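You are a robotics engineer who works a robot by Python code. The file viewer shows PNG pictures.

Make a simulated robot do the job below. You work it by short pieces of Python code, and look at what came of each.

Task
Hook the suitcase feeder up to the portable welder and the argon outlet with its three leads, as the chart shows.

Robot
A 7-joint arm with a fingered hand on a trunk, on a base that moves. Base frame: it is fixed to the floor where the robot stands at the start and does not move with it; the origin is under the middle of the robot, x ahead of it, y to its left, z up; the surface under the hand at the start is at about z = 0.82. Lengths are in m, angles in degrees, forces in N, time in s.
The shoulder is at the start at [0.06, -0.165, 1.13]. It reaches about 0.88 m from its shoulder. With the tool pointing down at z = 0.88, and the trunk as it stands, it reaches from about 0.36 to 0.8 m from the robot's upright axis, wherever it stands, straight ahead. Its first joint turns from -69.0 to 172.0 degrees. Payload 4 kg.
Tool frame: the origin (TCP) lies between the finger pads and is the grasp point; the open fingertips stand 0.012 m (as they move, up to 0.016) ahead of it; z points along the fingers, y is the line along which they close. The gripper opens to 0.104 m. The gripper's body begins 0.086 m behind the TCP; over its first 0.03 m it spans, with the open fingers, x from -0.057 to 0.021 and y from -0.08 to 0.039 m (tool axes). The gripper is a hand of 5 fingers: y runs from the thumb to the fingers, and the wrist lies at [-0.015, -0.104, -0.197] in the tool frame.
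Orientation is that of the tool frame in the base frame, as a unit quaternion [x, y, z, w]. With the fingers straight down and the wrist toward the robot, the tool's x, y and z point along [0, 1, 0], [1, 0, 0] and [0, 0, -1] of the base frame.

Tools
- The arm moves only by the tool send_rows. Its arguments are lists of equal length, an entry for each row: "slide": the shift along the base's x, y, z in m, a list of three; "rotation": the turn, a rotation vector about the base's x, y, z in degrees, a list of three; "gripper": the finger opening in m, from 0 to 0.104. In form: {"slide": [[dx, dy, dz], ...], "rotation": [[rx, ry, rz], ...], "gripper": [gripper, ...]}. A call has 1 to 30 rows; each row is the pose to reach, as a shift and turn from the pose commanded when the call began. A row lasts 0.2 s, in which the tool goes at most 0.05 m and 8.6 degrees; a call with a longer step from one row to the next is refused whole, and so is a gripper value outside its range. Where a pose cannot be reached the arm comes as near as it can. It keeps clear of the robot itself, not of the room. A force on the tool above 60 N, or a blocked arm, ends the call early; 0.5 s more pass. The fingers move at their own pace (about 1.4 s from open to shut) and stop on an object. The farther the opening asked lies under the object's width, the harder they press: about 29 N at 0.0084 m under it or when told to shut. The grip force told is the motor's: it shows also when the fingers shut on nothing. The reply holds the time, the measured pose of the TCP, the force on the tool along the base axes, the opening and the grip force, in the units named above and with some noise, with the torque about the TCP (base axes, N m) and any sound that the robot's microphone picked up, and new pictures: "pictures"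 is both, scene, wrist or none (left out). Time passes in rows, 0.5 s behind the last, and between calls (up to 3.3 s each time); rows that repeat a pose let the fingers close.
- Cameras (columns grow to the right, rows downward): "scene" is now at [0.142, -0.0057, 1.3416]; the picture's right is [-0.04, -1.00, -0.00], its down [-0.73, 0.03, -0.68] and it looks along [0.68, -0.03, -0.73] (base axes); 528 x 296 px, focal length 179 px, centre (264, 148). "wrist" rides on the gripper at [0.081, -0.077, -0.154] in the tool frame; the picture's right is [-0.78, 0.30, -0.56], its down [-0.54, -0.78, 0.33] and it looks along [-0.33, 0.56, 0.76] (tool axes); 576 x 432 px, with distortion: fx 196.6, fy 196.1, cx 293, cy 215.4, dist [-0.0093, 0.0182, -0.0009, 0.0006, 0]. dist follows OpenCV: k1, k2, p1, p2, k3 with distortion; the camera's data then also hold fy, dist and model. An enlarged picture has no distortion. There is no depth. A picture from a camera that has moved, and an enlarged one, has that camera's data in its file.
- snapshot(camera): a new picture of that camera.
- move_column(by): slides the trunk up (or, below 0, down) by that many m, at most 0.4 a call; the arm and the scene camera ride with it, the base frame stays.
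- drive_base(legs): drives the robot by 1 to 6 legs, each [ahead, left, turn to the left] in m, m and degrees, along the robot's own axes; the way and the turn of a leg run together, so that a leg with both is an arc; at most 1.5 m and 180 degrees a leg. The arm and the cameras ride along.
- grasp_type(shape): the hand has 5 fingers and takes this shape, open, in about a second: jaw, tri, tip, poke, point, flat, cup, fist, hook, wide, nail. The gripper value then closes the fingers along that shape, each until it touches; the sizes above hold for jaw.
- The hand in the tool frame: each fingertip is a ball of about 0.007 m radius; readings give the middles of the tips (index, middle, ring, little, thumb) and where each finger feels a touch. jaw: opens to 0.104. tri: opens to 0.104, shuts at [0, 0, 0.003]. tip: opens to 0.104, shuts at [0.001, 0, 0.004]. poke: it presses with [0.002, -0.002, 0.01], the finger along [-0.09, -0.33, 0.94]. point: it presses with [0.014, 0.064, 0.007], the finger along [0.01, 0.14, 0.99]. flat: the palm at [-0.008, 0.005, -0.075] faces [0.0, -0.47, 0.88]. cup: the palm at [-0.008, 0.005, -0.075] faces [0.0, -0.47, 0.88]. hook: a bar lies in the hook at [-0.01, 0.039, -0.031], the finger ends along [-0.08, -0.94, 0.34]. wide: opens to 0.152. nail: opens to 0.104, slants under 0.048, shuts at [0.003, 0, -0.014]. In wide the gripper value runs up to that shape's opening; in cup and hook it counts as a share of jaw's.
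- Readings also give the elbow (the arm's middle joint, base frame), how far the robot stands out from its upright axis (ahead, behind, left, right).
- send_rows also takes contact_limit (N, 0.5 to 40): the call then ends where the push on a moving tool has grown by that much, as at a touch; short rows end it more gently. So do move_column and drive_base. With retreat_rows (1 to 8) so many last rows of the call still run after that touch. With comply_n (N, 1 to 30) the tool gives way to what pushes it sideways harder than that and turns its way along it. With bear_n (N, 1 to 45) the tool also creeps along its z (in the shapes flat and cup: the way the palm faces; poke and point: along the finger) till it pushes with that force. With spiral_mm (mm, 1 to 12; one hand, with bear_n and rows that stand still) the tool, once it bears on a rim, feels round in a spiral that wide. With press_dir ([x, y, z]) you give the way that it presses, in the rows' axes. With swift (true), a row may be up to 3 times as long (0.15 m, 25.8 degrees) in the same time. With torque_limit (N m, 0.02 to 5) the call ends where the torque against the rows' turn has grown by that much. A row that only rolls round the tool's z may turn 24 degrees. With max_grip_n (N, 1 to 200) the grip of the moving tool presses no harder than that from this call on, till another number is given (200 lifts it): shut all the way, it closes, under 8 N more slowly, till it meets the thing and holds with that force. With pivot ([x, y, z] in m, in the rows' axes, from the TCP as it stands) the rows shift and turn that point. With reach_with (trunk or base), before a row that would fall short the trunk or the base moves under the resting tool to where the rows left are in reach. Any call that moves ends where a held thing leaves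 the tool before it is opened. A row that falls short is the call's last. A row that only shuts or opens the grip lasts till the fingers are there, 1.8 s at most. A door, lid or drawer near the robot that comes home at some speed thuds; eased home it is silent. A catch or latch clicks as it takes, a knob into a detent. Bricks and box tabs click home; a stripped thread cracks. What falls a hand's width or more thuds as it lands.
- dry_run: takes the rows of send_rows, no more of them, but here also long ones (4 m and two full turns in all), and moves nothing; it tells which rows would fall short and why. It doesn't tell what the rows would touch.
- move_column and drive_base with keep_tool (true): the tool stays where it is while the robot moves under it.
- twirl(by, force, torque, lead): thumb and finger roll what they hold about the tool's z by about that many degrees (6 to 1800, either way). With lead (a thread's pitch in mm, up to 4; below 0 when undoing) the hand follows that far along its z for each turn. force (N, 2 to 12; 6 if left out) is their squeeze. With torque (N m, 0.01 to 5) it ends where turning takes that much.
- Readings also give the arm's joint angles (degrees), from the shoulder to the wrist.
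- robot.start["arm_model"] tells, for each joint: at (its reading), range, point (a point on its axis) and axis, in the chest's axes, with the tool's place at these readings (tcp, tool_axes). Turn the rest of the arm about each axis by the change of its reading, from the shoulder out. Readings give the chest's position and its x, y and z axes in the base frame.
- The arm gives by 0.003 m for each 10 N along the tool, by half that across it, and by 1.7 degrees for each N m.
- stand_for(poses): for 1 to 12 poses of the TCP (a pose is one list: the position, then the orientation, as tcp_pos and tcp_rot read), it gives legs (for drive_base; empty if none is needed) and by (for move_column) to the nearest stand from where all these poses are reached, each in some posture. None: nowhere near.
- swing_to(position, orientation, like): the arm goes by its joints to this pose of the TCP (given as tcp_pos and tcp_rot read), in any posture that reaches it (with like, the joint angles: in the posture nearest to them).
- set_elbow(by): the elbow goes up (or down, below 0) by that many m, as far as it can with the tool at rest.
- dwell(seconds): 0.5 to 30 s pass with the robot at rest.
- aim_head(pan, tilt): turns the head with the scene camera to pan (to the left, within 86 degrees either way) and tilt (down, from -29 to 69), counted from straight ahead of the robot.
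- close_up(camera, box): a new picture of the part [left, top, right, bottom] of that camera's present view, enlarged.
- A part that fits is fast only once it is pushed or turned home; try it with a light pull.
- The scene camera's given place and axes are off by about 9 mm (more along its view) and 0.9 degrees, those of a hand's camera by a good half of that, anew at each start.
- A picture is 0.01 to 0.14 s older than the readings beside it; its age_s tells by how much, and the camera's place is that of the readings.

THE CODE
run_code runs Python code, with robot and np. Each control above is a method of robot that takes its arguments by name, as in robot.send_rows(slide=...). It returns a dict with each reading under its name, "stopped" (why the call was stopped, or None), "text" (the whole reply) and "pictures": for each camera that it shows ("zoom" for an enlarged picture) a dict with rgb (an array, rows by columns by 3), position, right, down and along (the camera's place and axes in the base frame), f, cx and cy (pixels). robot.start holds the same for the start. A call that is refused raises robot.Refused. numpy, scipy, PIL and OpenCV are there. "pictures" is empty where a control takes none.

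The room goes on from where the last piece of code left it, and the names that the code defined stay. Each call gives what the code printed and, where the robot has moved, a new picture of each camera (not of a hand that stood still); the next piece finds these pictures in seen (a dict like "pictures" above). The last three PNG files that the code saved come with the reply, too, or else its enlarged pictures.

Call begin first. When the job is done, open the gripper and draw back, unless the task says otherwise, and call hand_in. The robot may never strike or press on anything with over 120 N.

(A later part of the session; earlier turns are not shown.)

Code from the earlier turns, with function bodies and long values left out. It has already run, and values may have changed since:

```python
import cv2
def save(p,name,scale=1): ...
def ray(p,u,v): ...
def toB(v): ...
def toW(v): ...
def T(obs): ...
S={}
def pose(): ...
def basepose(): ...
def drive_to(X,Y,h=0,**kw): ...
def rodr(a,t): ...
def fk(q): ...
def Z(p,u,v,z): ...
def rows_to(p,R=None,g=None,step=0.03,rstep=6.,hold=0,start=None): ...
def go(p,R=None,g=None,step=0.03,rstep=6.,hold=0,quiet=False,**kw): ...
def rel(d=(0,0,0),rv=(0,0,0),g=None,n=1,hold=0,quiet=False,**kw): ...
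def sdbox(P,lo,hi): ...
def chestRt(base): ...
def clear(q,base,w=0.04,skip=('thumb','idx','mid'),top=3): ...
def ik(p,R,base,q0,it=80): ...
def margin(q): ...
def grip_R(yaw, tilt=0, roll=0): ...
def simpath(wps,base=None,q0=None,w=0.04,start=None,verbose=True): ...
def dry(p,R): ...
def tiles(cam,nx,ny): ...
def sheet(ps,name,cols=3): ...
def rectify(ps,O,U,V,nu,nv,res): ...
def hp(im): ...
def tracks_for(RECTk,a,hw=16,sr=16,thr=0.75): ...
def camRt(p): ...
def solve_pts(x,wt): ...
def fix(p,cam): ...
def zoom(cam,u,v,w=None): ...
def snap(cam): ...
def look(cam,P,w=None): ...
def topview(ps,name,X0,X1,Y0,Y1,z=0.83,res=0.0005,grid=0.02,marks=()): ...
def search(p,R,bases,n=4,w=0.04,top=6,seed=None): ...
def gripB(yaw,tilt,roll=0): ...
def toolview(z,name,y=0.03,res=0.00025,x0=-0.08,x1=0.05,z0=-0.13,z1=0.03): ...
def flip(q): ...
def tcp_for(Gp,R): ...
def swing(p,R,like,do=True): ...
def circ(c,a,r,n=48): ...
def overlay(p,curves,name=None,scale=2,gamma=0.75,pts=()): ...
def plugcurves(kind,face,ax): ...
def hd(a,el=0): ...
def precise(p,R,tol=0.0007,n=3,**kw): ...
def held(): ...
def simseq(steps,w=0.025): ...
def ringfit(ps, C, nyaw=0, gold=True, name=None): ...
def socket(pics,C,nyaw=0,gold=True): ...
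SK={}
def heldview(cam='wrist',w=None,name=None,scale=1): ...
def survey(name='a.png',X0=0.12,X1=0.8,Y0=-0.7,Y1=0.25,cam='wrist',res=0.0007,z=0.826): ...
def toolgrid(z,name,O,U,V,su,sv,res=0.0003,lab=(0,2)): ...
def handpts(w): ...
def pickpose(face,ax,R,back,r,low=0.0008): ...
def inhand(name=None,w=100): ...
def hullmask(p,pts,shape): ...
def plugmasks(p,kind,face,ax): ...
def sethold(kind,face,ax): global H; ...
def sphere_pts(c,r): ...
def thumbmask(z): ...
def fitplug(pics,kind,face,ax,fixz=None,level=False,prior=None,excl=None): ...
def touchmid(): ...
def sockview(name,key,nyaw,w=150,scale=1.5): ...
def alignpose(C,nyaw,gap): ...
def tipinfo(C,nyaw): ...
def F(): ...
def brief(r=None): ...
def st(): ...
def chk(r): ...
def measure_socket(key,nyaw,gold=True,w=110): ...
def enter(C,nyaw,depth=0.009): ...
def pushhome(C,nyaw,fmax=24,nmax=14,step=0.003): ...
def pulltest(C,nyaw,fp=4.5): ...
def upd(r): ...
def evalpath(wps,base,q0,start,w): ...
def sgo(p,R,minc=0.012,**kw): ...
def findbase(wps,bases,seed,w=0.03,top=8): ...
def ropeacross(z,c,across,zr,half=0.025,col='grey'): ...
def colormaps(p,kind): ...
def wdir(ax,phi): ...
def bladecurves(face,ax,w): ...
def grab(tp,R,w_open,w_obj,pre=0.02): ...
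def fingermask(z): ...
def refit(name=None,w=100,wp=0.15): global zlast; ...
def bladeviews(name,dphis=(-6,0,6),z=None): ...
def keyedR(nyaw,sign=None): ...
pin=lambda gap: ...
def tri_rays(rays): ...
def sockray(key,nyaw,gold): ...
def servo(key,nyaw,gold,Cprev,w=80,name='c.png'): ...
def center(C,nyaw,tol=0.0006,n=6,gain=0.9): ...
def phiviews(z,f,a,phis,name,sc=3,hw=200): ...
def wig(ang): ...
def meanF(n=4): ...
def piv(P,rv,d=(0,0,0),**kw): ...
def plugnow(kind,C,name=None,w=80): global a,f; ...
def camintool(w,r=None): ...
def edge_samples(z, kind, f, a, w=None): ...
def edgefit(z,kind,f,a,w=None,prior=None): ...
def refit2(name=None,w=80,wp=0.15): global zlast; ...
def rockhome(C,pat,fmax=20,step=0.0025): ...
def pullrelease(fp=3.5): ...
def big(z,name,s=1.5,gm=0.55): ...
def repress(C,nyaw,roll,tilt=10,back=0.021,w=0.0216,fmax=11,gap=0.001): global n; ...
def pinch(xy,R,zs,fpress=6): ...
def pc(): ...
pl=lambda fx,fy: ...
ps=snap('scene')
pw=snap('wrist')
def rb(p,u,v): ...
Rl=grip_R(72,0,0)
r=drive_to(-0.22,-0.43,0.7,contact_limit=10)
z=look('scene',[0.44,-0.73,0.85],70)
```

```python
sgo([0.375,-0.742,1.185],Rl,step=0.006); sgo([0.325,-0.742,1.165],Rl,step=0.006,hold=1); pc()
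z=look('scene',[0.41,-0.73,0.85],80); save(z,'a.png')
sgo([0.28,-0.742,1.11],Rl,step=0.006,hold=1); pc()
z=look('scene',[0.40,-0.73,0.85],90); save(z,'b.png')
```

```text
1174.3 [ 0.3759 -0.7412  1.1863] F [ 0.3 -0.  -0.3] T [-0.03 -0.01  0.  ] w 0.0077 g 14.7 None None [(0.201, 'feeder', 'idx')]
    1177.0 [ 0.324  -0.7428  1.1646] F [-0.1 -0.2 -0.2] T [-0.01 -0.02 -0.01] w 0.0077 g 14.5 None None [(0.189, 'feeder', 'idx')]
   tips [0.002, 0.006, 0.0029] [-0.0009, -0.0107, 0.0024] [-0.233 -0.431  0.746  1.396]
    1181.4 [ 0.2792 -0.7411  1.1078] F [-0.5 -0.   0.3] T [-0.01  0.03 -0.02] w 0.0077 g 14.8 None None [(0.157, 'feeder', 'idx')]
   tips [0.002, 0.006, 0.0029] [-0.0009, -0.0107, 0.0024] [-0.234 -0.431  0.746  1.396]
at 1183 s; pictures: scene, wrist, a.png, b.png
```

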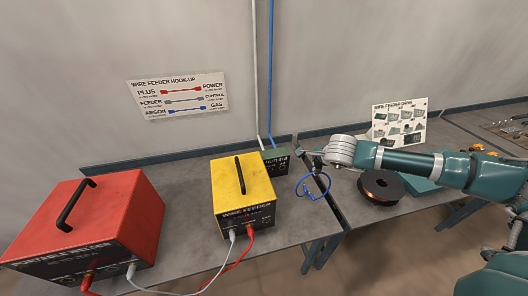

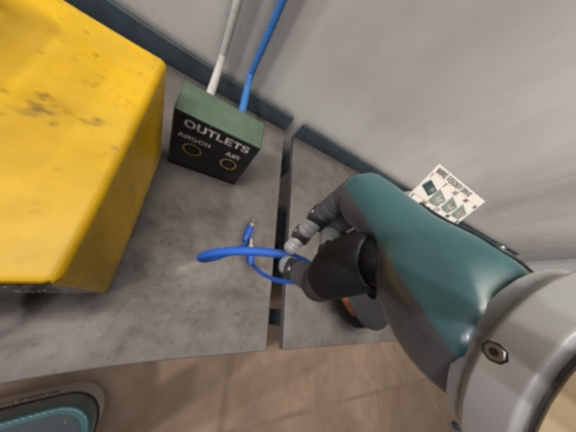

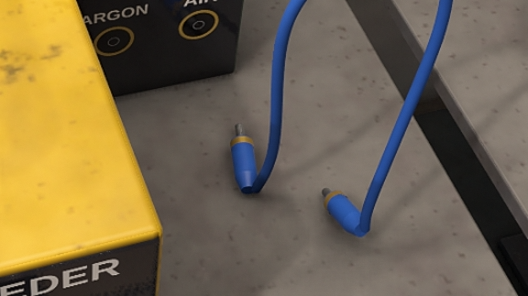

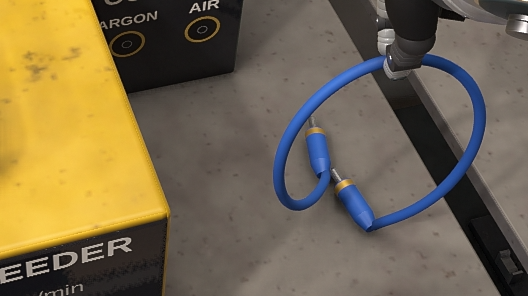

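```python
simseq([('go',[0.23,-0.72,1.05],Rl),('base',[-0.33,-0.43,0.7,1.39]),('go',[0.10,-0.72,0.94],Rl),('go',[0.09,-0.72,0.85],Rl)])
sgo([0.23,-0.72,1.06],Rl,step=0.008,hold=1); pc()
z=look('scene',[0.36,-0.74,0.85],100); save(z,'a.png')
r=drive_to(-0.32,-0.43,0.7,keep_tool=True); chk(r); pc()
sgo([0.16,-0.72,0.98],Rl,step=0.008,hold=1); pc()
z=look('wrist',[0.33,-0.75,0.83],220); save(z,'b.png')
```

```text
[ 0.23 -0.72  1.05] err 0.0000 margin 15 worst (0.123, 'feeder', 'thumb') q [  80.   76. -109.  123. -149.   60.  -93.] [(0.123, 'feeder', 'thumb'), (0.194, 'fhandle', 'cam')]
base [-0.33 -0.43  0.7   1.39] tcp [ 0.1333 -0.7196  1.0435] err 0.0000 margin 999 worst (0.123, 'feeder', 'thumb') q [  80.   76. -109.  123. -149.   60.  -93.]
[ 0.1  -0.72  0.94] err 0.0270 margin 1 worst (0.139, 'bench', 'idx2') q [  59.   72. -105.  116. -163.   55.  -79.] [(0.139, 'bench', 'idx2'), (0.167, 'feeder', 'idx2')]
[ 0.09 -0.72  0.85] err 0.0848 margin 1 worst (0.057, 'bench', 'idx2') q [  17.   62.  -64.  104. -163.   51.  -89.] [(0.057, 'bench', 'idx2'), (0.154, 'cables', 'cam')]
    1188.7 [ 0.2314 -0.7209  1.0623] F [ 0.  -1.  -0.4] T [-0.01 -0.01  0.04] w 0.0076 g 15.0 None None [(0.124, 'feeder', 'idx')]
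   tips [0.002, 0.006, 0.0029] [-0.0009, -0.0107, 0.0024] [-0.234 -0.431  0.746  1.397]
    1191.8 [ 0.2326 -0.7198  1.0623] F [-0.6 -0.5 -0.9] T [0.   0.01 0.04] w 0.0076 g 15.7 None None [(0.124, 'feeder', 'idx')]
   tips [0.002, 0.006, 0.0029] [-0.0009, -0.0107, 0.0024] [-0.318 -0.431  0.833  1.394]
    1195.4 [ 0.1589 -0.7197  0.9808] F [ 0.5 -0.3 -1.2] T [ 0.04  0.   -0.01] w 0.0076 g 14.9 None None [(0.137, 'feeder', 'idx2')]
   tips [0.002, 0.006, 0.0029] [-0.0009, -0.0107, 0.0024] [-0.319 -0.431  0.821  1.393]
at 1196 s; pictures: scene, wrist, a.png, b.png
```

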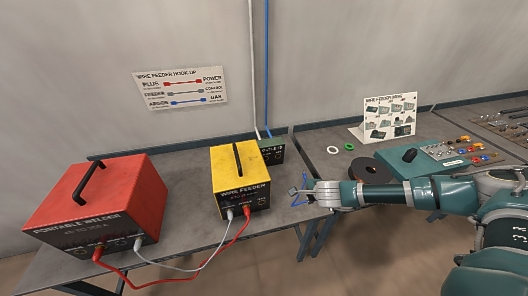

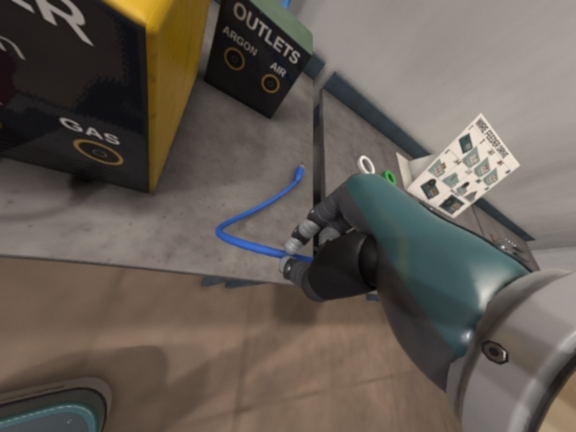

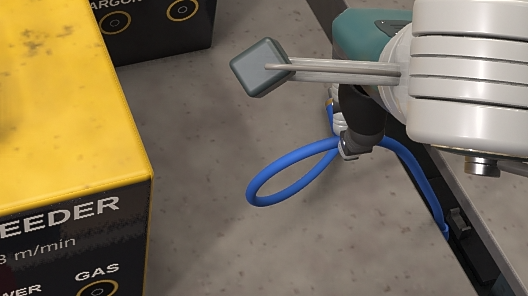

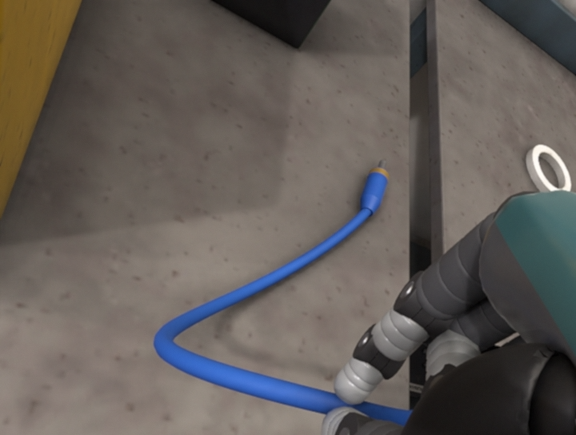

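```python
z=look('scene',[0.25,-0.88,0.8],90); save(z,'a.png')
sgo([0.25,-0.84,1.05],Rl,step=0.01,contact_limit=3); pc()
z=look('wrist',[0.27,-0.88,0.8],130); save(z,'b.png')
sgo([0.28,-0.855,1.27],Rl,step=0.01,contact_limit=2.5); pc()
z=look('scene',[0.28,-0.86,0.88],110); save(z,'c.png')
```

```text
1203.4 [ 0.2496 -0.8404  1.0482] F [-0.2 -0.  -2.3] T [-0.01 -0.01 -0.02] w 0.0075 g 14.9 None None [(0.217, 'feeder', 'cam')]
   tips [0.002, 0.006, 0.0029] [0.0, -0.0101, 0.0015] [-0.319 -0.432  0.826  1.394]
    1214.3 [ 0.281  -0.8552  1.2707] F [-0.7 -0.2 -1. ] T [ 0.03 -0.   -0.01] w 0.0075 g 14.3 None None [(0.343, 'feeder', 'idx')]
   tips [0.002, 0.006, 0.0029] [-0.0014, -0.0099, 0.0017] [-0.318 -0.432  0.821  1.4  ]
at 1216 s; pictures: scene, wrist, a.png, b.png, c.png
```

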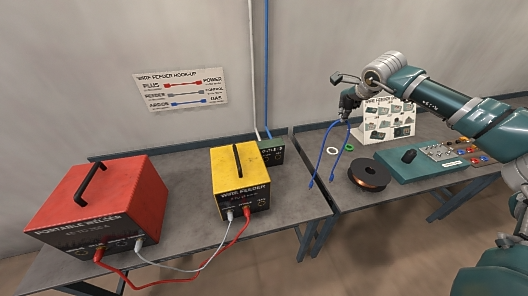

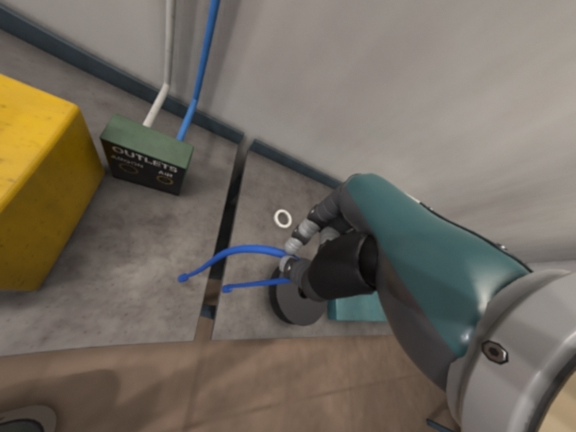

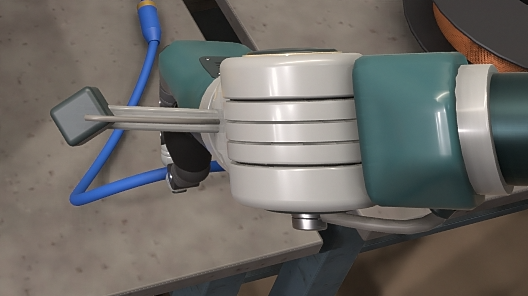

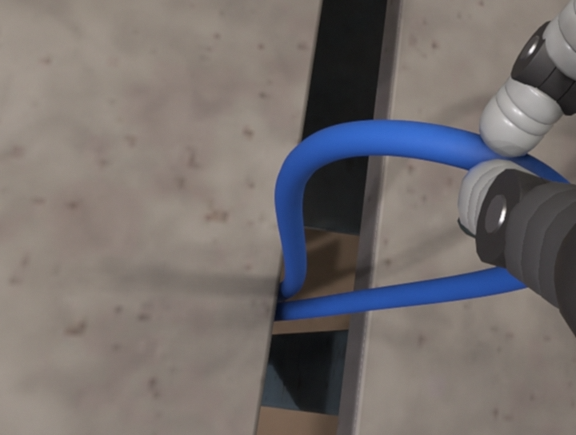

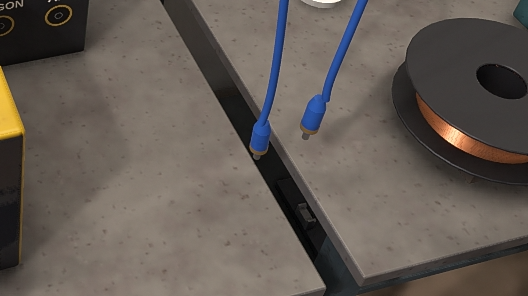

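```python
Yl=-0.68; Rl=grip_R(78,0,0)
simseq([('go',[0.30,Yl,1.28],Rl),('keep',[-0.26,-0.40,0.8,1.39]),('go',[0.465,Yl,1.26],Rl),('go',[0.33,Yl,1.165],Rl),('keep',[-0.42,-0.40,0.8,1.39]),('go',[0.17,Yl,1.06],Rl),('keep',[-0.46,-0.40,0.8,1.25]),('go',[0.105,Yl,0.98],Rl),('go',[0.07,Yl,0.85],Rl)])
sgo([0.30,Yl,1.28],Rl,step=0.008,rstep=2); pc()
r=drive_to(-0.26,-0.40,0.8,keep_tool=True); chk(r)
sgo([0.465,Yl,1.262],Rl,step=0.007); upd(robot.dwell(seconds=3)); pc()
sgo([0.465,Yl,1.228],Rl,step=0.004,hold=2); pc()
z=look('scene',[0.45,-0.68,0.85],80); save(z,'a.png')
sgo([0.40,Yl,1.217],Rl,step=0.006); sgo([0.365,Yl,1.183],Rl,step=0.006); sgo([0.31,Yl,1.162],Rl,step=0.006,hold=1); pc()
z=look('wrist',[0.40,-0.68,0.83],160); save(z,'b.png')
```

```text
[ 0.3  -0.68  1.28] err 0.0000 margin 32 worst (0.244, 'feeder', 'thumb') q [ 103.   57.  -95.   97. -112.   73. -124.] [(0.244, 'feeder', 'thumb'), (0.26, 'fhandle', 'thumb')]
keep [-0.26 -0.4   0.8   1.39] tcp [ 0.3  -0.68  1.28] err 0.0000 margin 36 worst (0.244, 'feeder', 'thumb') q [ 105.   68.  -94.  108. -111.   76. -125.]
[ 0.465 -0.68   1.26 ] err 0.0000 margin 31 worst (0.226, 'feeder', 'thumb') q [  99.   44.  -94.   66. -107.   65. -141.] [(0.226, 'feeder', 'thumb'), (0.233, 'pipes2', 'idx2')]
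[ 0.33  -0.68   1.165] err 0.0000 margin 35 worst (0.143, 'feeder', 'thumb') q [  93.   65.  -99.  103. -122.   62. -119.] [(0.143, 'feeder', 'thumb'), (0.196, 'fhandle', 'thumb')]
keep [-0.42 -0.4   0.8   1.39] tcp [ 0.33  -0.68   1.165] err 0.0002 margin 32 worst (0.143, 'feeder', 'thumb') q [  90.   39.  -97.   58. -109.   54. -140.]
[ 0.17 -0.68  1.06] err 0.0000 margin 31 worst (0.092, 'feeder', 'idx') q [  82.   62. -103.   99. -133.   52. -110.] [(0.097, 'feeder', 'idx'), (0.201, 'fhandle', 'idx2')]
keep [-0.46 -0.4   0.8   1.25] tcp [ 0.1699 -0.68    1.06  ] err 0.0001 margin 31 worst (0.097, 'feeder', 'idx') q [  96.   59.  -98.   94. -116.   64. -125.]
[ 0.105 -0.68   0.98 ] err 0.0000 margin 35 worst (0.1, 'feeder', 'idx2') q [  89.   67. -102.  108. -129.   59. -113.] [(0.124, 'feeder', 'idx2'), (0.183, 'cables', 'thumb')]
[ 0.07 -0.68  0.85] err 0.0000 margin 15 worst (0.066, 'bench', 'idx2') q [  74.   65. -107.  105. -149.   49.  -97.] [(0.066, 'bench', 'idx2'), (0.144, 'cables', 'cam')]
    1224.5 [ 0.2988 -0.6794  1.2815] F [ 0.  -0.2 -0.9] T [-0.02 -0.01  0.01] w 0.0075 g 14.4 None None [(0.249, 'feeder', 'idx')]
   tips [0.002, 0.006, 0.0029] [-0.0014, -0.0099, 0.0017] [-0.318 -0.429  0.821  1.399]
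    1226.9 [ 0.2982 -0.6807  1.2823] F [ 0.3 -0.1 -0.6] T [ 0.01 -0.02 -0.02] w 0.0075 g 14.9 None None [(0.249, 'feeder', 'idx')]
    1233.0 [ 0.4659 -0.679   1.2591] F [-0.1  0.  -0.9] T [ 0.02 -0.07  0.02] w 0.0075 g 15.4 None None [(0.229, 'feeder', 'idx')]
   tips [0.002, 0.006, 0.0029] [-0.0005, -0.0098, 0.0018] [-0.259 -0.401  0.87   1.397]
    1238.7 [ 0.4664 -0.6811  1.2289] F [-0.1 -0.6 -0.9] T [ 0.02  0.02 -0.01] w 0.0075 g 15.3 None None [(0.202, 'feeder', 'idx')]
   tips [0.002, 0.006, 0.0029] [-0.0007, -0.0103, 0.0018] [-0.259 -0.401  0.87   1.397]
    1242.9 [ 0.3987 -0.6794  1.2201] F [ 0.4 -0.3 -1.2] T [ 0.02 -0.02  0.  ] w 0.0075 g 14.6 None None [(0.193, 'feeder', 'idx')]
    1245.4 [ 0.3644 -0.6803  1.1801] F [ 1.6 -0.1 -0.4] T [ 0.02  0.01 -0.01] w 0.0075 g 14.9 None None [(0.16, 'feeder', 'idx')]
    1248.1 [ 0.3117 -0.6793  1.1618] F [ 0.1  0.4 -1. ] T [0.02 0.03 0.04] w 0.0075 g 15.0 None None [(0.143, 'feeder', 'idx')]
   tips [0.002, 0.006, 0.0029] [-0.0017, -0.0097, 0.0026] [-0.262 -0.401  0.87   1.396]
at 1249 s; pictures: scene, wrist, a.png, b.png
```

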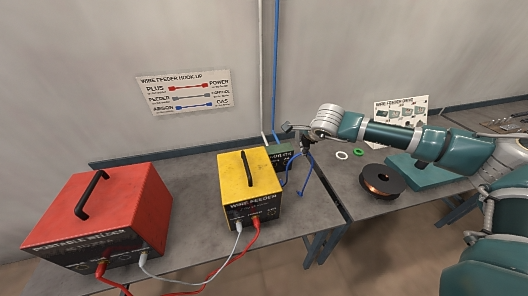

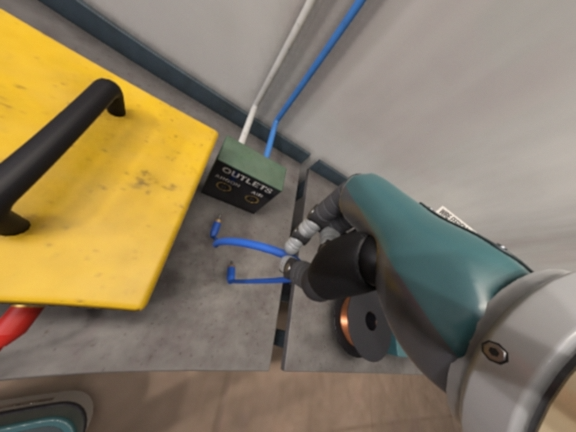

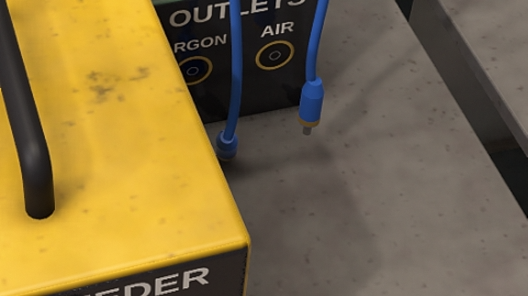

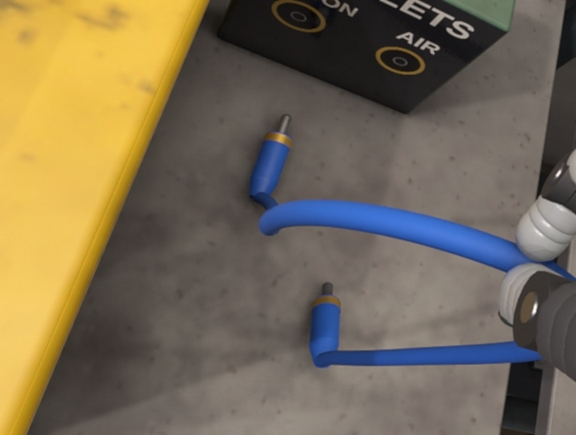

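```python
sgo([0.235,Yl,1.13],Rl,step=0.012); pc()
r=drive_to(-0.42,-0.40,0.8,keep_tool=True); chk(r)
sgo([0.165,Yl,1.07],Rl,step=0.012); pc()
z=look('wrist',[0.33,-0.70,0.83],200); save(z,'a.png')
sgo([0.11,Yl+0.01,0.99],Rl,step=0.012); pc()
r=upd(robot.move_column(by=float(1.25-basepose()[3]),keep_tool=True)); chk(r)
z=look('wrist',[0.30,-0.70,0.83],220); save(z,'b.png')
```

```text
1250.4 [ 0.2338 -0.68    1.1323] F [-0.2  0.2 -1.2] T [-0.03  0.02 -0.04] w 0.0075 g 14.9 None None [(0.12, 'feeder', 'idx')]
   tips [0.002, 0.006, 0.0029] [0.0007, -0.0099, 0.002] [-0.263 -0.401  0.87   1.401]
    1254.5 [ 0.238  -0.6781  1.1321] F [-0.2 -0.  -1.6] T [ 0.01 -0.   -0.02] w 0.0075 g 15.0 None None [(0.119, 'feeder', 'idx')]
    1256.5 [ 0.1642 -0.6794  1.0689] F [-1.2 -0.2 -0.6] T [-0.03 -0.01  0.  ] w 0.0075 g 14.9 None None [(0.107, 'feeder', 'idx')]
   tips [0.002, 0.006, 0.0029] [0.0007, -0.0099, 0.002] [-0.416 -0.401  1.026  1.397]
    1260.2 [ 0.1089 -0.6695  0.9886] F [-0.5 -0.1 -0.3] T [0.03 0.02 0.01] w 0.0072 g 15.0 None None [(0.118, 'feeder', 'idx2')]
   tips [0.0038, 0.0052, 0.0028] [0.0008, -0.0109, 0.0024] [-0.416 -0.4    1.026  1.397]
    1263.3 [ 0.11   -0.6697  0.9901] F [ 0.1 -0.4 -1.2] T [0.   0.01 0.03] w 0.0068 g 15.2 None None [(0.119, 'feeder', 'idx2')]
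at 1263 s; pictures: scene, wrist, a.png, b.png
```

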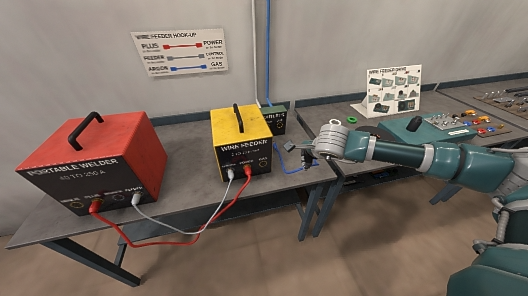

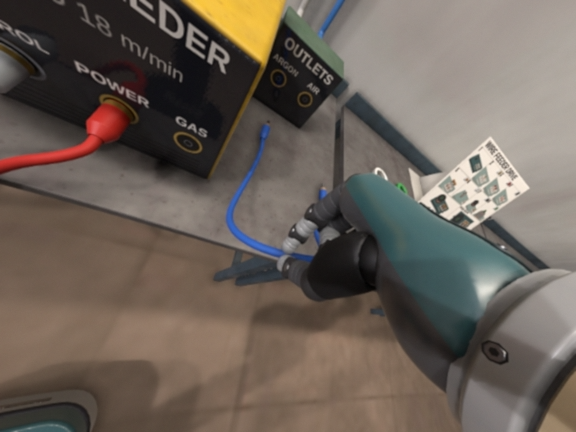

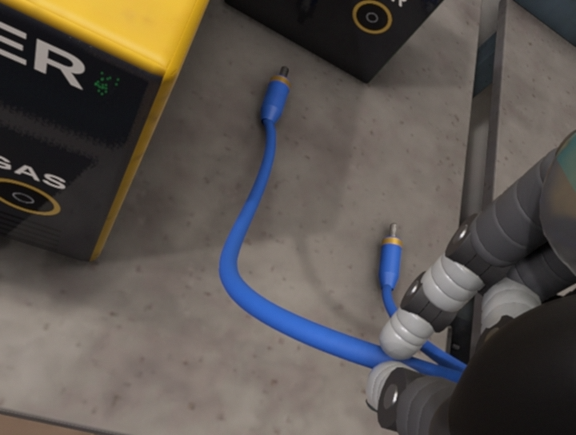

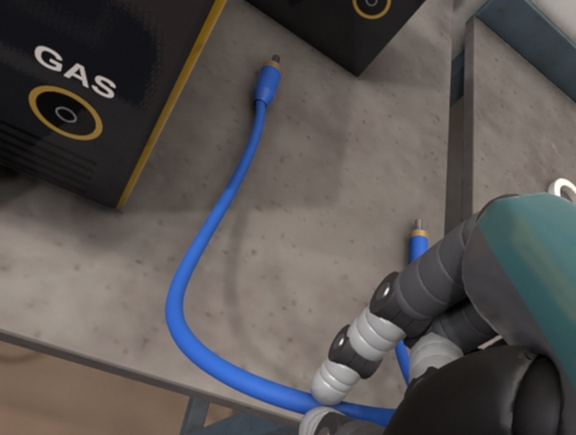

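```python
sgo([0.11,-0.60,0.92],Rl,step=0.012); print(S['fingertips'][0],S['fingertips'][4])
z=look('scene',[0.28,-0.72,0.83],110); save(z,'a.png')
sgo([0.125,-0.57,0.865],Rl,step=0.012,hold=1); print(S['fingertips'][0],S['fingertips'][4])
z=look('wrist',[0.30,-0.70,0.83],220); save(z,'b.png'); z=look('scene',[0.28,-0.72,0.83],110); save(z,'c.png')
```

```text
1265.7 [ 0.1091 -0.6001  0.9185] F [1.3 0.1 0.1] T [ 0.04 -0.01  0.03] w 0.0068 g 14.7 None None [(0.088, 'cables', 'idx')]
[0.0038, 0.0052, 0.0028] [0.0008, -0.0109, 0.0024]
    1267.8 [ 0.1241 -0.5694  0.8653] F [-0.2 -1.  -0.2] T [ 0.01 -0.01 -0.03] w 0.0062 g 14.8 None None [(0.05, 'cables', 'thumbb')]
[0.01, 0.0028, 0.0024] [0.004, -0.0108, 0.0031]
at 1269 s; pictures: scene, wrist, a.png, b.png, c.png
```

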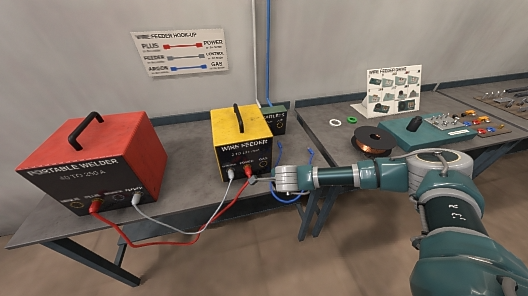

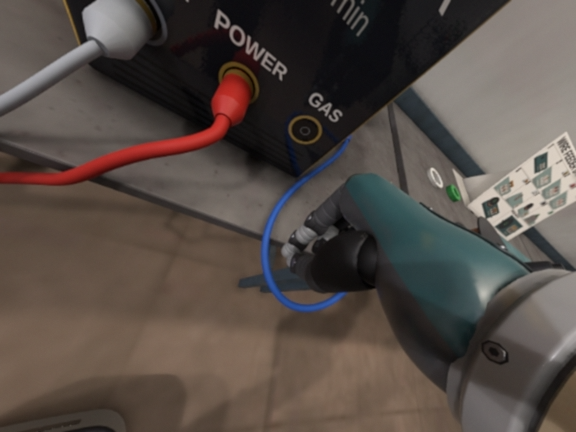

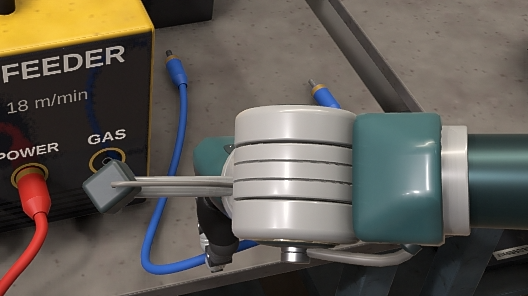

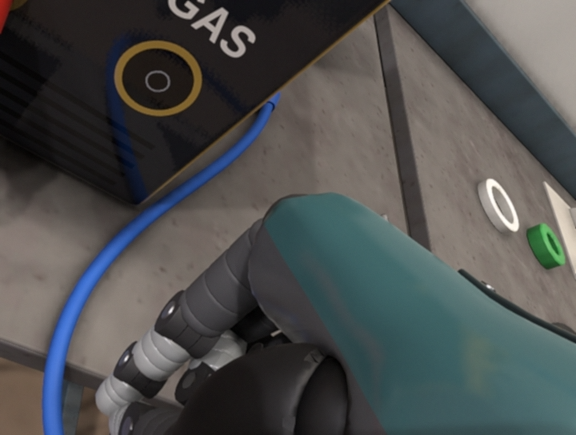

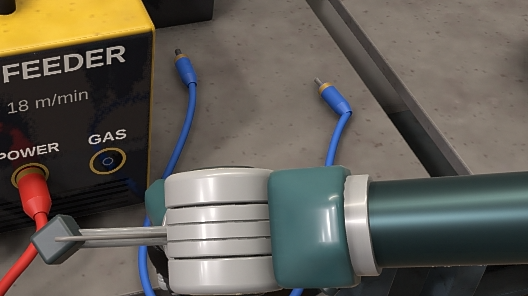

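```python
rel(g=0.03,hold=1,quiet=True,max_grip_n=200)
sgo([0.11,-0.62,0.98],Rl)
r=upd(robot.grasp_type(shape='tri')); rel(g=0.03,hold=1,quiet=True)
sgo([0.15,-0.76,1.05],grip_R(45,10,0),hold=1); upd(robot.dwell(seconds=0.5))
t=survey('a.png',X0=0.0,X1=0.56,Y0=-0.95,Y1=-0.45,res=0.0006,z=0.826)
```

```text
1271.4 [ 0.1108 -0.6202  0.9823] F [-0.4 -1.1  0.4] T [ 0.01 -0.04 -0.05] w 0.0296 g 0.0 None None [(0.087, 'feeder', 'idx2')]
    1276.5 [ 0.151  -0.7593  1.0482] F [-0.  -0.3  0.2] T [-0.05 -0.01 -0.02] w 0.0293 g 0.1 None None [(0.182, 'feeder', 'thumb')]
at 1277 s; pictures: scene, wrist, a.png
```

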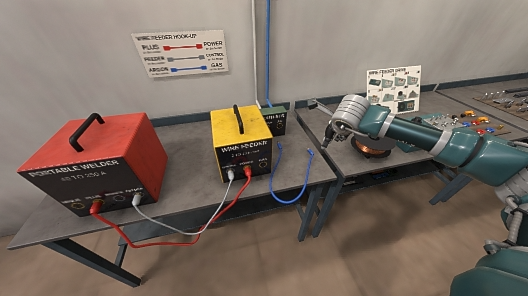

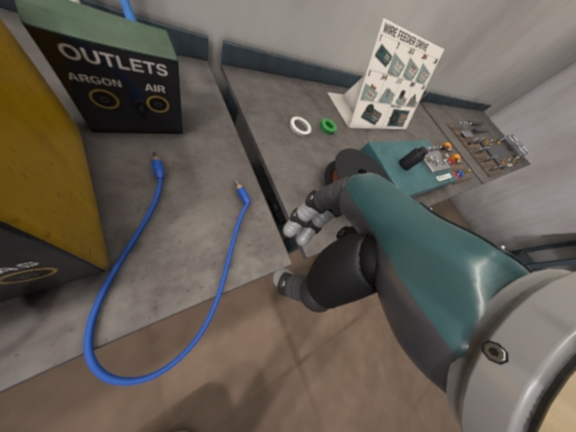

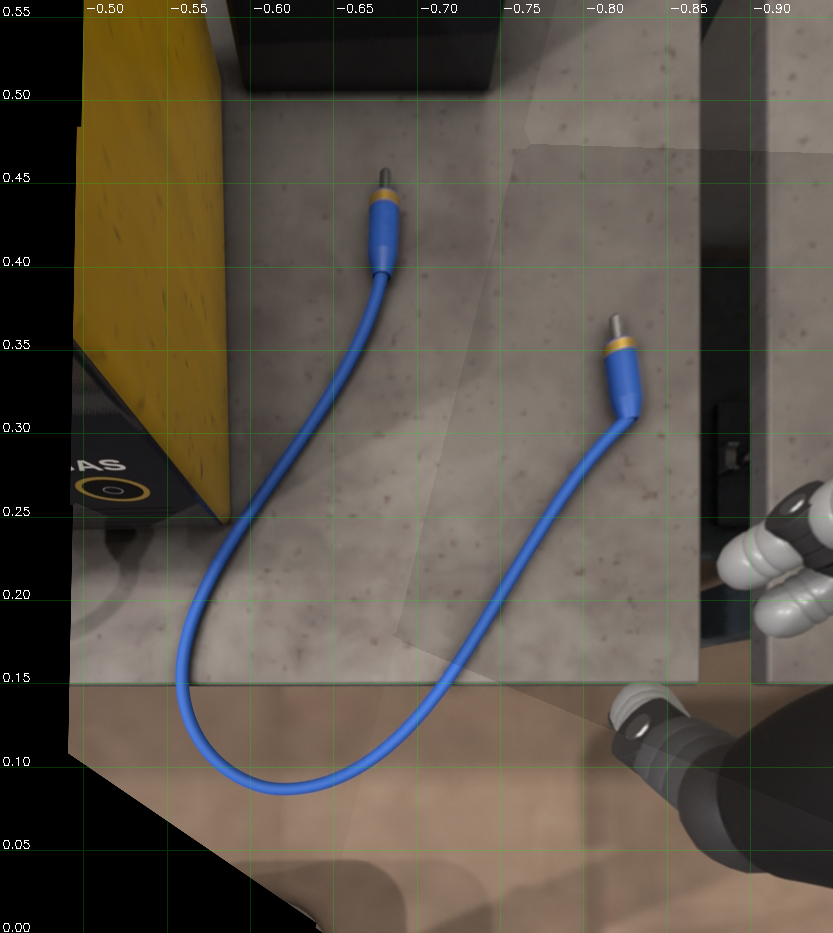

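```python
CA=np.array(SK['ARGON']); n=hd(0)
R1=grip_R(0,6,22); R2=grip_R(-5,5,2); Ri=grip_R(0,7,36)
wps=[([0.427,-0.70,0.93],R1),([0.427,-0.683,0.836],R1),([0.412,-0.765,0.838],grip_R(-5,6,15)),([0.412,-0.765,0.832],R2),([0.41,-0.72,0.89],grip_R(0,7,22)),(CA-n*0.09,Ri),(CA-n*0.02,Ri)]
bases=[[X,Y,h,z] for X in (-0.2,-0.12) for Y in (-0.68,-0.58,-0.45) for h in (-15,0,15) for z in (1.3,1.4)]
findbase(wps,bases,[75,30,-105,70,-120,80,-35],w=0.026,top=10); print(S['joint angles'],basepose())
```

```text
25 [-0.2, -0.68, 15, 1.3] (0.004, 'outlet', 'idx') [  78.   36.  -97.   78. -109.   85.  -26.] [  72.   26.  -92.   55. -103.   71.  -39.]
32 [-0.2, -0.68, 15, 1.4] (0.004, 'outlet', 'idx') [  69.   30.  -99.   67. -113.   75.  -28.] [  64.   16.  -92.   34. -102.   61.  -48.]
30 [-0.2, -0.58, 0, 1.3] (0.004, 'outlet', 'idx') [  79.   27.  -98.   71. -110.   82.  -39.] [  73.   14.  -92.   44. -102.   70.  -53.]
30 [-0.2, -0.58, 15, 1.3] (0.004, 'outlet', 'idx') [  78.   49.  -99.   84. -109.   81.  -33.] [  73.   38.  -94.   62. -100.   68.  -44.]
39 [-0.2, -0.58, 15, 1.4] (0.004, 'outlet', 'idx') [  69.   43. -101.   72. -113.   70.  -33.] [ 64.  30. -94.  45. -99.  58. -51.]
38 [-0.2, -0.45, 0, 1.3] (0.004, 'outlet', 'idx') [  79.   41.  -99.   72. -108.   77.  -51.] [ 73.  27. -93.  46. -96.  67. -65.]
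38 [-0.2, -0.45, 15, 1.3] (0.004, 'outlet', 'idx') [  79.   63. -101.   82. -108.   75.  -47.] [ 73.  51. -97.  61. -94.  63. -58.]
37 [-0.2, -0.45, 15, 1.4] (0.004, 'outlet', 'idx') [  68.   56. -102.   71. -110.   63.  -46.] [ 63.  41. -96.  44. -91.  54. -66.]
30 [-0.12, -0.68, 0, 1.4] (0.004, 'outlet', 'idx') [  68.   18. -102.   76. -118.   80.  -21.] [  63.    7.  -96.   50. -111.   64.  -36.]
31 [-0.12, -0.68, 15, 1.4] (0.004, 'outlet', 'idx') [  68.   37. -102.   87. -118.   78.  -13.] [  63.   29.  -97.   66. -111.   61.  -26.]
[89.1, 73.8, -90.9, 106.8, -126.8, 74.3, -91.9] (np.float64(-0.4158713405983199), np.float64(-0.40031938257965505), np.float64(1.0260355000622852), np.float64(1.2544))
at 1277 s; pictures: none, as the robot has not moved
```

```python
simseq([('go',[0.17,-0.72,1.05],grip_R(10,8,15)),('keep',[-0.416,-0.40,1,1.35]),('keep',[-0.40,-0.64,10,1.35]),('base',[-0.17,-0.66,10,1.35]),('go',[0.427,-0.70,0.90],R1)])
sgo([0.17,-0.72,1.05],grip_R(10,8,15))
r=upd(robot.move_column(by=float(1.35-basepose()[3]),keep_tool=True)); chk(r)
r=drive_to(-0.40,-0.64,10,keep_tool=True); chk(r)
r=drive_to(-0.17,-0.66,10); chk(r); print(basepose())
sgo([0.425,-0.70,0.885],R1,g=0.028,hold=1); upd(robot.dwell(seconds=0.5))
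upd(robot.aim_head(pan=-10,tilt=45))
fB=np.array([0.447,-0.681,0.828]); aB=hd(0)
z2=look('wrist',fB-0.015*aB,90); f,a=fitplug([z2],'blue',fB,aB,fixz=0.828,level=True,excl=[thumbmask(z2)|fingermask(z2)]); overlay(z2,plugcurves('blue',f,a),'a.png',1.5)
z,uv,C=measure_socket('ARGON',0,gold=True); save(z,'b.png')
```

```text
[ 0.17 -0.72  1.05] err 0.0000 margin 21 worst (0.128, 'feeder', 'thumb') q [  89.   59.  -88.   92. -113.   94.  -64.] [(0.128, 'feeder', 'thumb'), (0.232, 'fhandle', 'cam')]
keep [-0.416 -0.4    1.     1.35 ] tcp [ 0.17 -0.72  1.05] err 0.0000 margin 21 worst (0.128, 'feeder', 'thumb') q [  81.   57.  -92.   90. -118.   84.  -60.]
keep [-0.4  -0.64 10.    1.35] tcp [ 0.1699 -0.72    1.05  ] err 0.0001 margin 17 worst (0.128, 'feeder', 'thumb') q [  80.   43.  -91.   99. -116.   98.  -30.]
base [-0.17 -0.66 10.    1.35] tcp [ 0.3999 -0.74    1.05  ] err 0.0000 margin 999 worst (0.109, 'feeder', 'thumb') q [  80.   43.  -91.   99. -116.   98.  -30.]
[ 0.427 -0.7    0.9  ] err 0.0000 margin 19 worst (0.065, 'outlet', 'thumbb') q [  66.   31.  -92.   75. -119.   82.  -27.] [(0.065, 'outlet', 'thumbb'), (0.067, 'feeder', 'wrist')]
    1278.9 [ 0.1692 -0.7222  1.0495] F [ 0.1  0.6 -0.3] T [ 0.    0.01 -0.01] w 0.0293 g 0.0 None None [(0.13, 'feeder', 'thumb')]
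    1280.9 [ 0.1686 -0.7205  1.05  ] F [-0.6 -0.1  1.2] T [0. 0. 0.] w 0.0293 g 0.1 None None [(0.13, 'feeder', 'thumb')]
    1287.9 [ 0.1682 -0.7218  1.05  ] F [-0.2  0.7 -0.5] T [ 0.04 -0.05  0.01] w 0.0293 g 0.1 None None [(0.131, 'feeder', 'thumb')]
    1290.4 [ 0.4044 -0.7492  1.0492] F [-0.3  0.1  0.6] T [-0.02 -0.   -0.01] w 0.0293 g 0.0 None None [(0.109, 'outlet', 'idx')]
(np.float64(-0.16304518609236857), np.float64(-0.6592757217523675), np.float64(9.726352110542226), np.float64(1.3484))
    1292.2 [ 0.4232 -0.697   0.8855] F [-0.3 -0.1 -0.6] T [-0.03  0.01  0.03] w 0.0279 g 0.1 None None [(0.057, 'feeder', 'wrist')]
fit face [ 0.4472 -0.6794  0.828 ] heading 0.3 elev 0.0 loss 67.54
ring ARGON score 0.48 r 0.0148 on plane [0.  0.4 4.4] nearest on ray [0.6 1.6 0.6]
at 1294 s; pictures: scene, wrist, a.png, b.png
```

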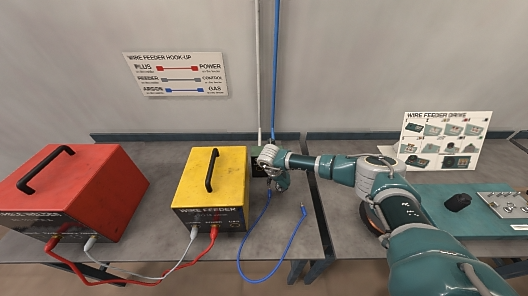

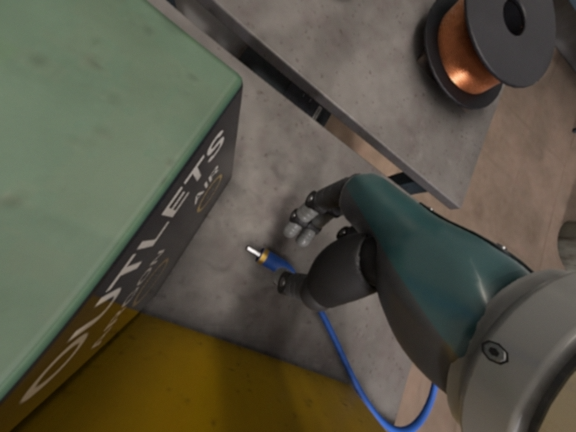

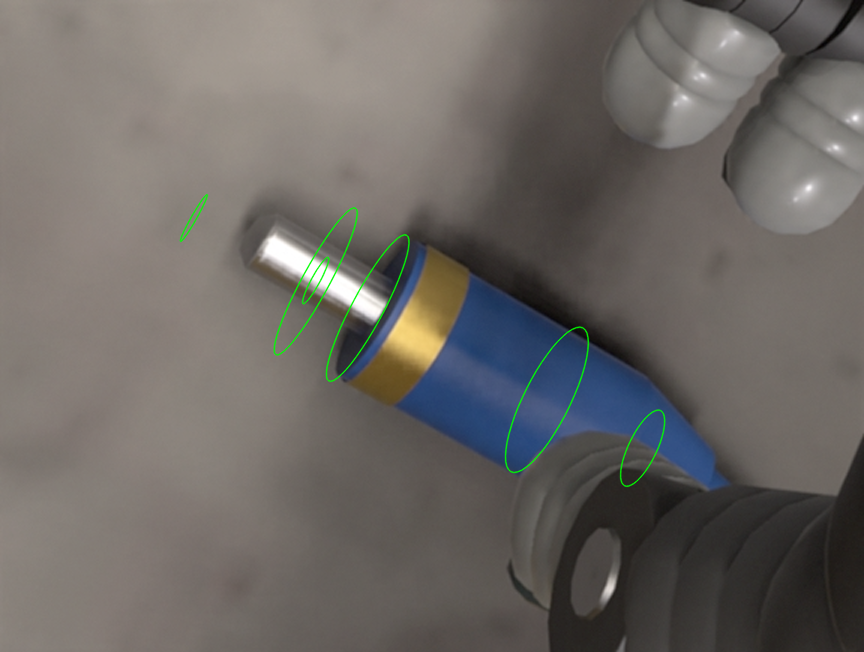

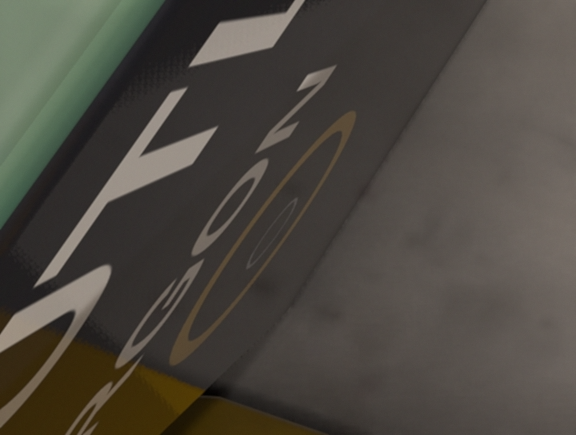

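```python
f,a=fitplug([z2],'blue',f-0.009*a,a,fixz=0.828,level=True,excl=[thumbmask(z2)|fingermask(z2)]); fB,aB=f,a; hdg=np.degrees(np.arctan2(a[1],a[0]))
R1=grip_R(hdg,5,21); tp=pickpose(fB,aB,R1,0.020,0.009,0.0008); tp[1]-=0.0015; print(tp)
simpath([(tp+[0,0,0.02],R1),(tp,R1)],w=0.028)
grab(tp,R1,0.028,0.018)
z=look('wrist',fB-0.015*aB,90); save(z,'a.png')
rel(g=0.012,hold=2,quiet=True,max_grip_n=7); st()
if S['grasp_force']>3:
    p,R=pose(); sgo(p+[0,0,0.004],R,step=0.004,minc=0.005)
    sgo([p[0]-0.012,-0.775,p[2]+0.003],grip_R(-3,5,14),step=0.012,minc=0.005,hold=1)
    z=look('wrist',pose()[0],110); save(z,'b.png')
```

```text
fit face [ 0.4392 -0.68    0.828 ] heading -1.8 elev 0.0 loss 8.07
tip heights [0.0097 0.0083 0.0212]
[ 0.4189 -0.6819  0.8369]
[ 0.4189 -0.6819  0.8569] err 0.0000 margin 34 worst (0.024, 'feeder', 'wrist') q [  62.   26.  -92.   70. -121.   80.  -25.] [(0.024, 'feeder', 'wrist'), (0.045, 'bench', 'mid2')]
[ 0.4189 -0.6819  0.8369] err 0.0002 margin 36 worst (0.017, 'feeder', 'wrist') q [  60.   25.  -93.   67. -122.   78.  -25.] [(0.017, 'feeder', 'wrist'), (0.025, 'bench', 'mid2')]
t 1296.9 | p [ 0.4202 -0.6812  0.8592] x [ 0.995 -0.062  0.075] z [ 0.092  0.354 -0.931] | q [  62   26  -92   71 -121   81  -24] base [-0.164 -0.658  9.718  1.348]
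  F [0.3 0.2 0.7] T [-0.01 -0.04  0.  ] w 0.0279 g 0.0
    1301.7 [ 0.4177 -0.682   0.8379] F [ 0.7 -1.1  4.5] T [-0.1  -0.   -0.04] w 0.0226 g 0.1 [[0.0054, 0.0187, 0.0129], [-0.0117, 0.0182, 0.0116], None, None, None] None [(0.016, 'feeder', 'wrist')]
    1303.2 [ 0.417  -0.6806  0.8375] F [ 0.4 -0.8  2.8] T [-0.03 -0.01 -0.03] w 0.0138 g 7.0 [[0.0078, 0.0081, 0.0057], [-0.0091, 0.01, 0.005], None, None, [0.0002, -0.0094, 0.0054]] None [(0.016, 'feeder', 'wrist')]
    1305.0 [ 0.416  -0.6819  0.8405] F [-0.   0.2  3.1] T [-0.04  0.01  0.02] w 0.0115 g 2.1 [[0.0077, 0.0066, 0.0072], [-0.0092, 0.0082, 0.0061], None, None, [-0.0007, -0.0072, 0.0056]] None [(0.018, 'feeder', 'wrist')]
t 1306.5 | p [ 0.4125 -0.7209  0.8404] x [ 0.995 -0.069  0.076] z [ 0.094  0.307 -0.947] | q [  61   29  -94   71 -123   80  -24] base [-0.163 -0.659  9.714  1.349]
  F [-0.3 -0.5 -0.5] T [0.03 0.01 0.  ] w 0.0127 g 0.1
  >> stopped in row 5: the held thing left the tool; the commanded pose is now the measured one
    1306.5 [ 0.4125 -0.7209  0.8404] F [-0.3 -0.5 -0.5] T [0.03 0.01 0.  ] w 0.0127 g 0.1 None stopped in row 5: the held thing left the tool; the commanded pose is now the measured one [(0.036, 'bench', 'mid2')]
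Traceback (most recent call last):
  File "code189", line 9, in <module>
    sgo([p[0]-0.012,-0.775,p[2]+0.003],grip_R(-3,5,14),step=0.012,minc=0.005,hold=1)
    ~~~^^^^^^^^^^^^^^^^^^^^^^^^^^^^^^^^^^^^^^^^^^^^^^^^^^^^^^^^^^^^^^^^^^^^^^^^^^^^^
  File "code78", line 13, in sgo
    if r['stopped'] or 'out of reach' in r['text']: raise RuntimeError(r['text'][-300:])
                                                    ^^^^^^^^^^^^^^^^^^^^^^^^^^^^^^^^^^^^
RuntimeError: 722, 31.5]
stands out: [0.593, 0.24, 0.24, 0.386]
chest position: [0.0914, -0.673, 1.3489]
chest axes: [[0.8543, 0.5197, -0.003], [-0.5197, 0.8543, 0.002], [0.0036, -0.0002, 1.0]]
head pan, tilt: [-10.1, 45.0]
stopped in row 5: the held thing left the tool; the commanded pose is now the measured one
at 1307 s; pictures: scene, wrist, a.png
```

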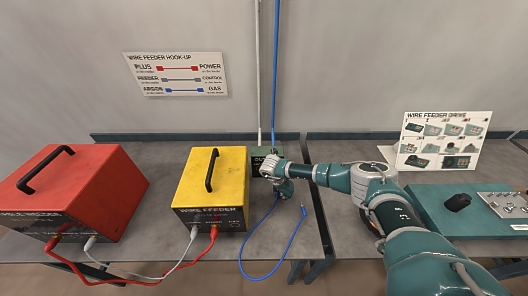

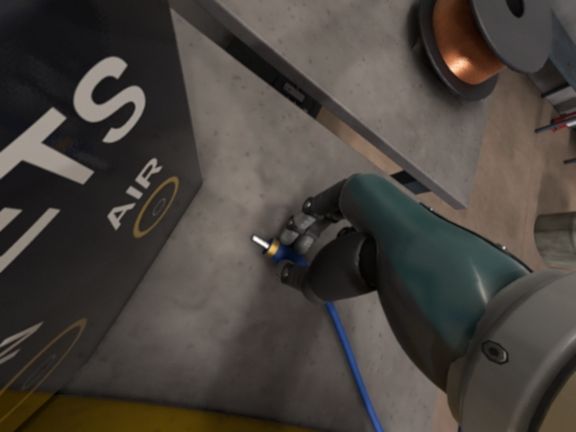

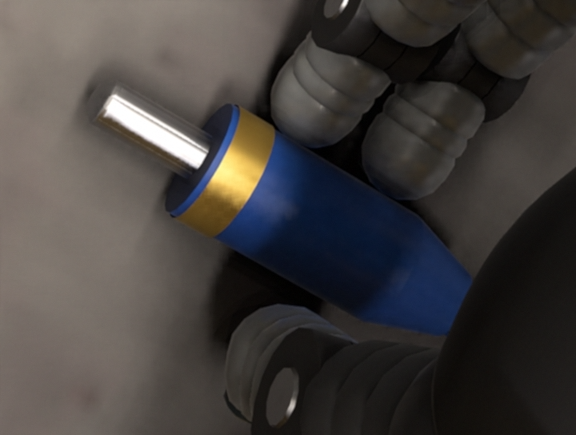

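```python
rel([0,0,0.01],g=0.028,hold=2,quiet=True,max_grip_n=200); upd(robot.dwell(seconds=0.5))
def findplug(f,a,w=90,name='a.png'):
    z2=look('wrist',f-0.015*a,w); ex=[thumbmask(z2)|fingermask(z2)]
    # start from the gold band's centroid
    im=z2['rgb'].astype(float); g=((im[...,0]-im[...,2])>45)&(im[...,1]>im[...,2]+20)&(im[...,2]<0.62*im[...,0])&~ex[0]
    b=(im[...,2]-im[...,0]>40); g&=cv2.dilate(b.astype(np.uint8),np.ones((51,51),np.uint8))>0
    if g.sum()>150:
        v,u=np.nonzero(g); o,d=ray(z2,u.mean(),v.mean()); o=toB(o); d=toB(d); P=o+d*((0.828+0.005-o[2])/d[2]); f=P+0.004*a; f[2]=0.828
    f,a=fitplug([z2],'blue',f,a,fixz=0.828,level=True,excl=ex); overlay(z2,plugcurves('blue',f,a),name,1.2); return f,a
fB,aB=findplug(np.array([0.434,-0.716,0.828]),hd(-3)); hdg=np.degrees(np.arctan2(aB[1],aB[0]))
R1=grip_R(hdg,5,11); tp=pickpose(fB,aB,R1,0.020,0.009,0.0015); print(tp)
simpath([(tp+[0,0,0.02],R1),(tp,R1)],w=0.028)
```

```text
fit face [ 0.4339 -0.7189  0.828 ] heading -4.3 elev 0.0 loss 8.36
tip heights [0.0105 0.009  0.017 ]
[ 0.4136 -0.7179  0.8354]
[ 0.4136 -0.7179  0.8554] err 0.0000 margin 27 worst (0.017, 'feeder', 'wrist') q [  63.   25.  -96.   69. -123.   88.  -21.] [(0.017, 'feeder', 'wrist'), (0.046, 'outlet', 'cam')]
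[ 0.4136 -0.7179  0.8354] err 0.0002 margin 28 worst (0.012, 'feeder', 'wrist') q [  61.   23.  -96.   65. -124.   85.  -22.] [(0.012, 'feeder', 'wrist'), (0.028, 'outlet', 'cam')]
at 1308 s; pictures: scene, wrist, a.png
```

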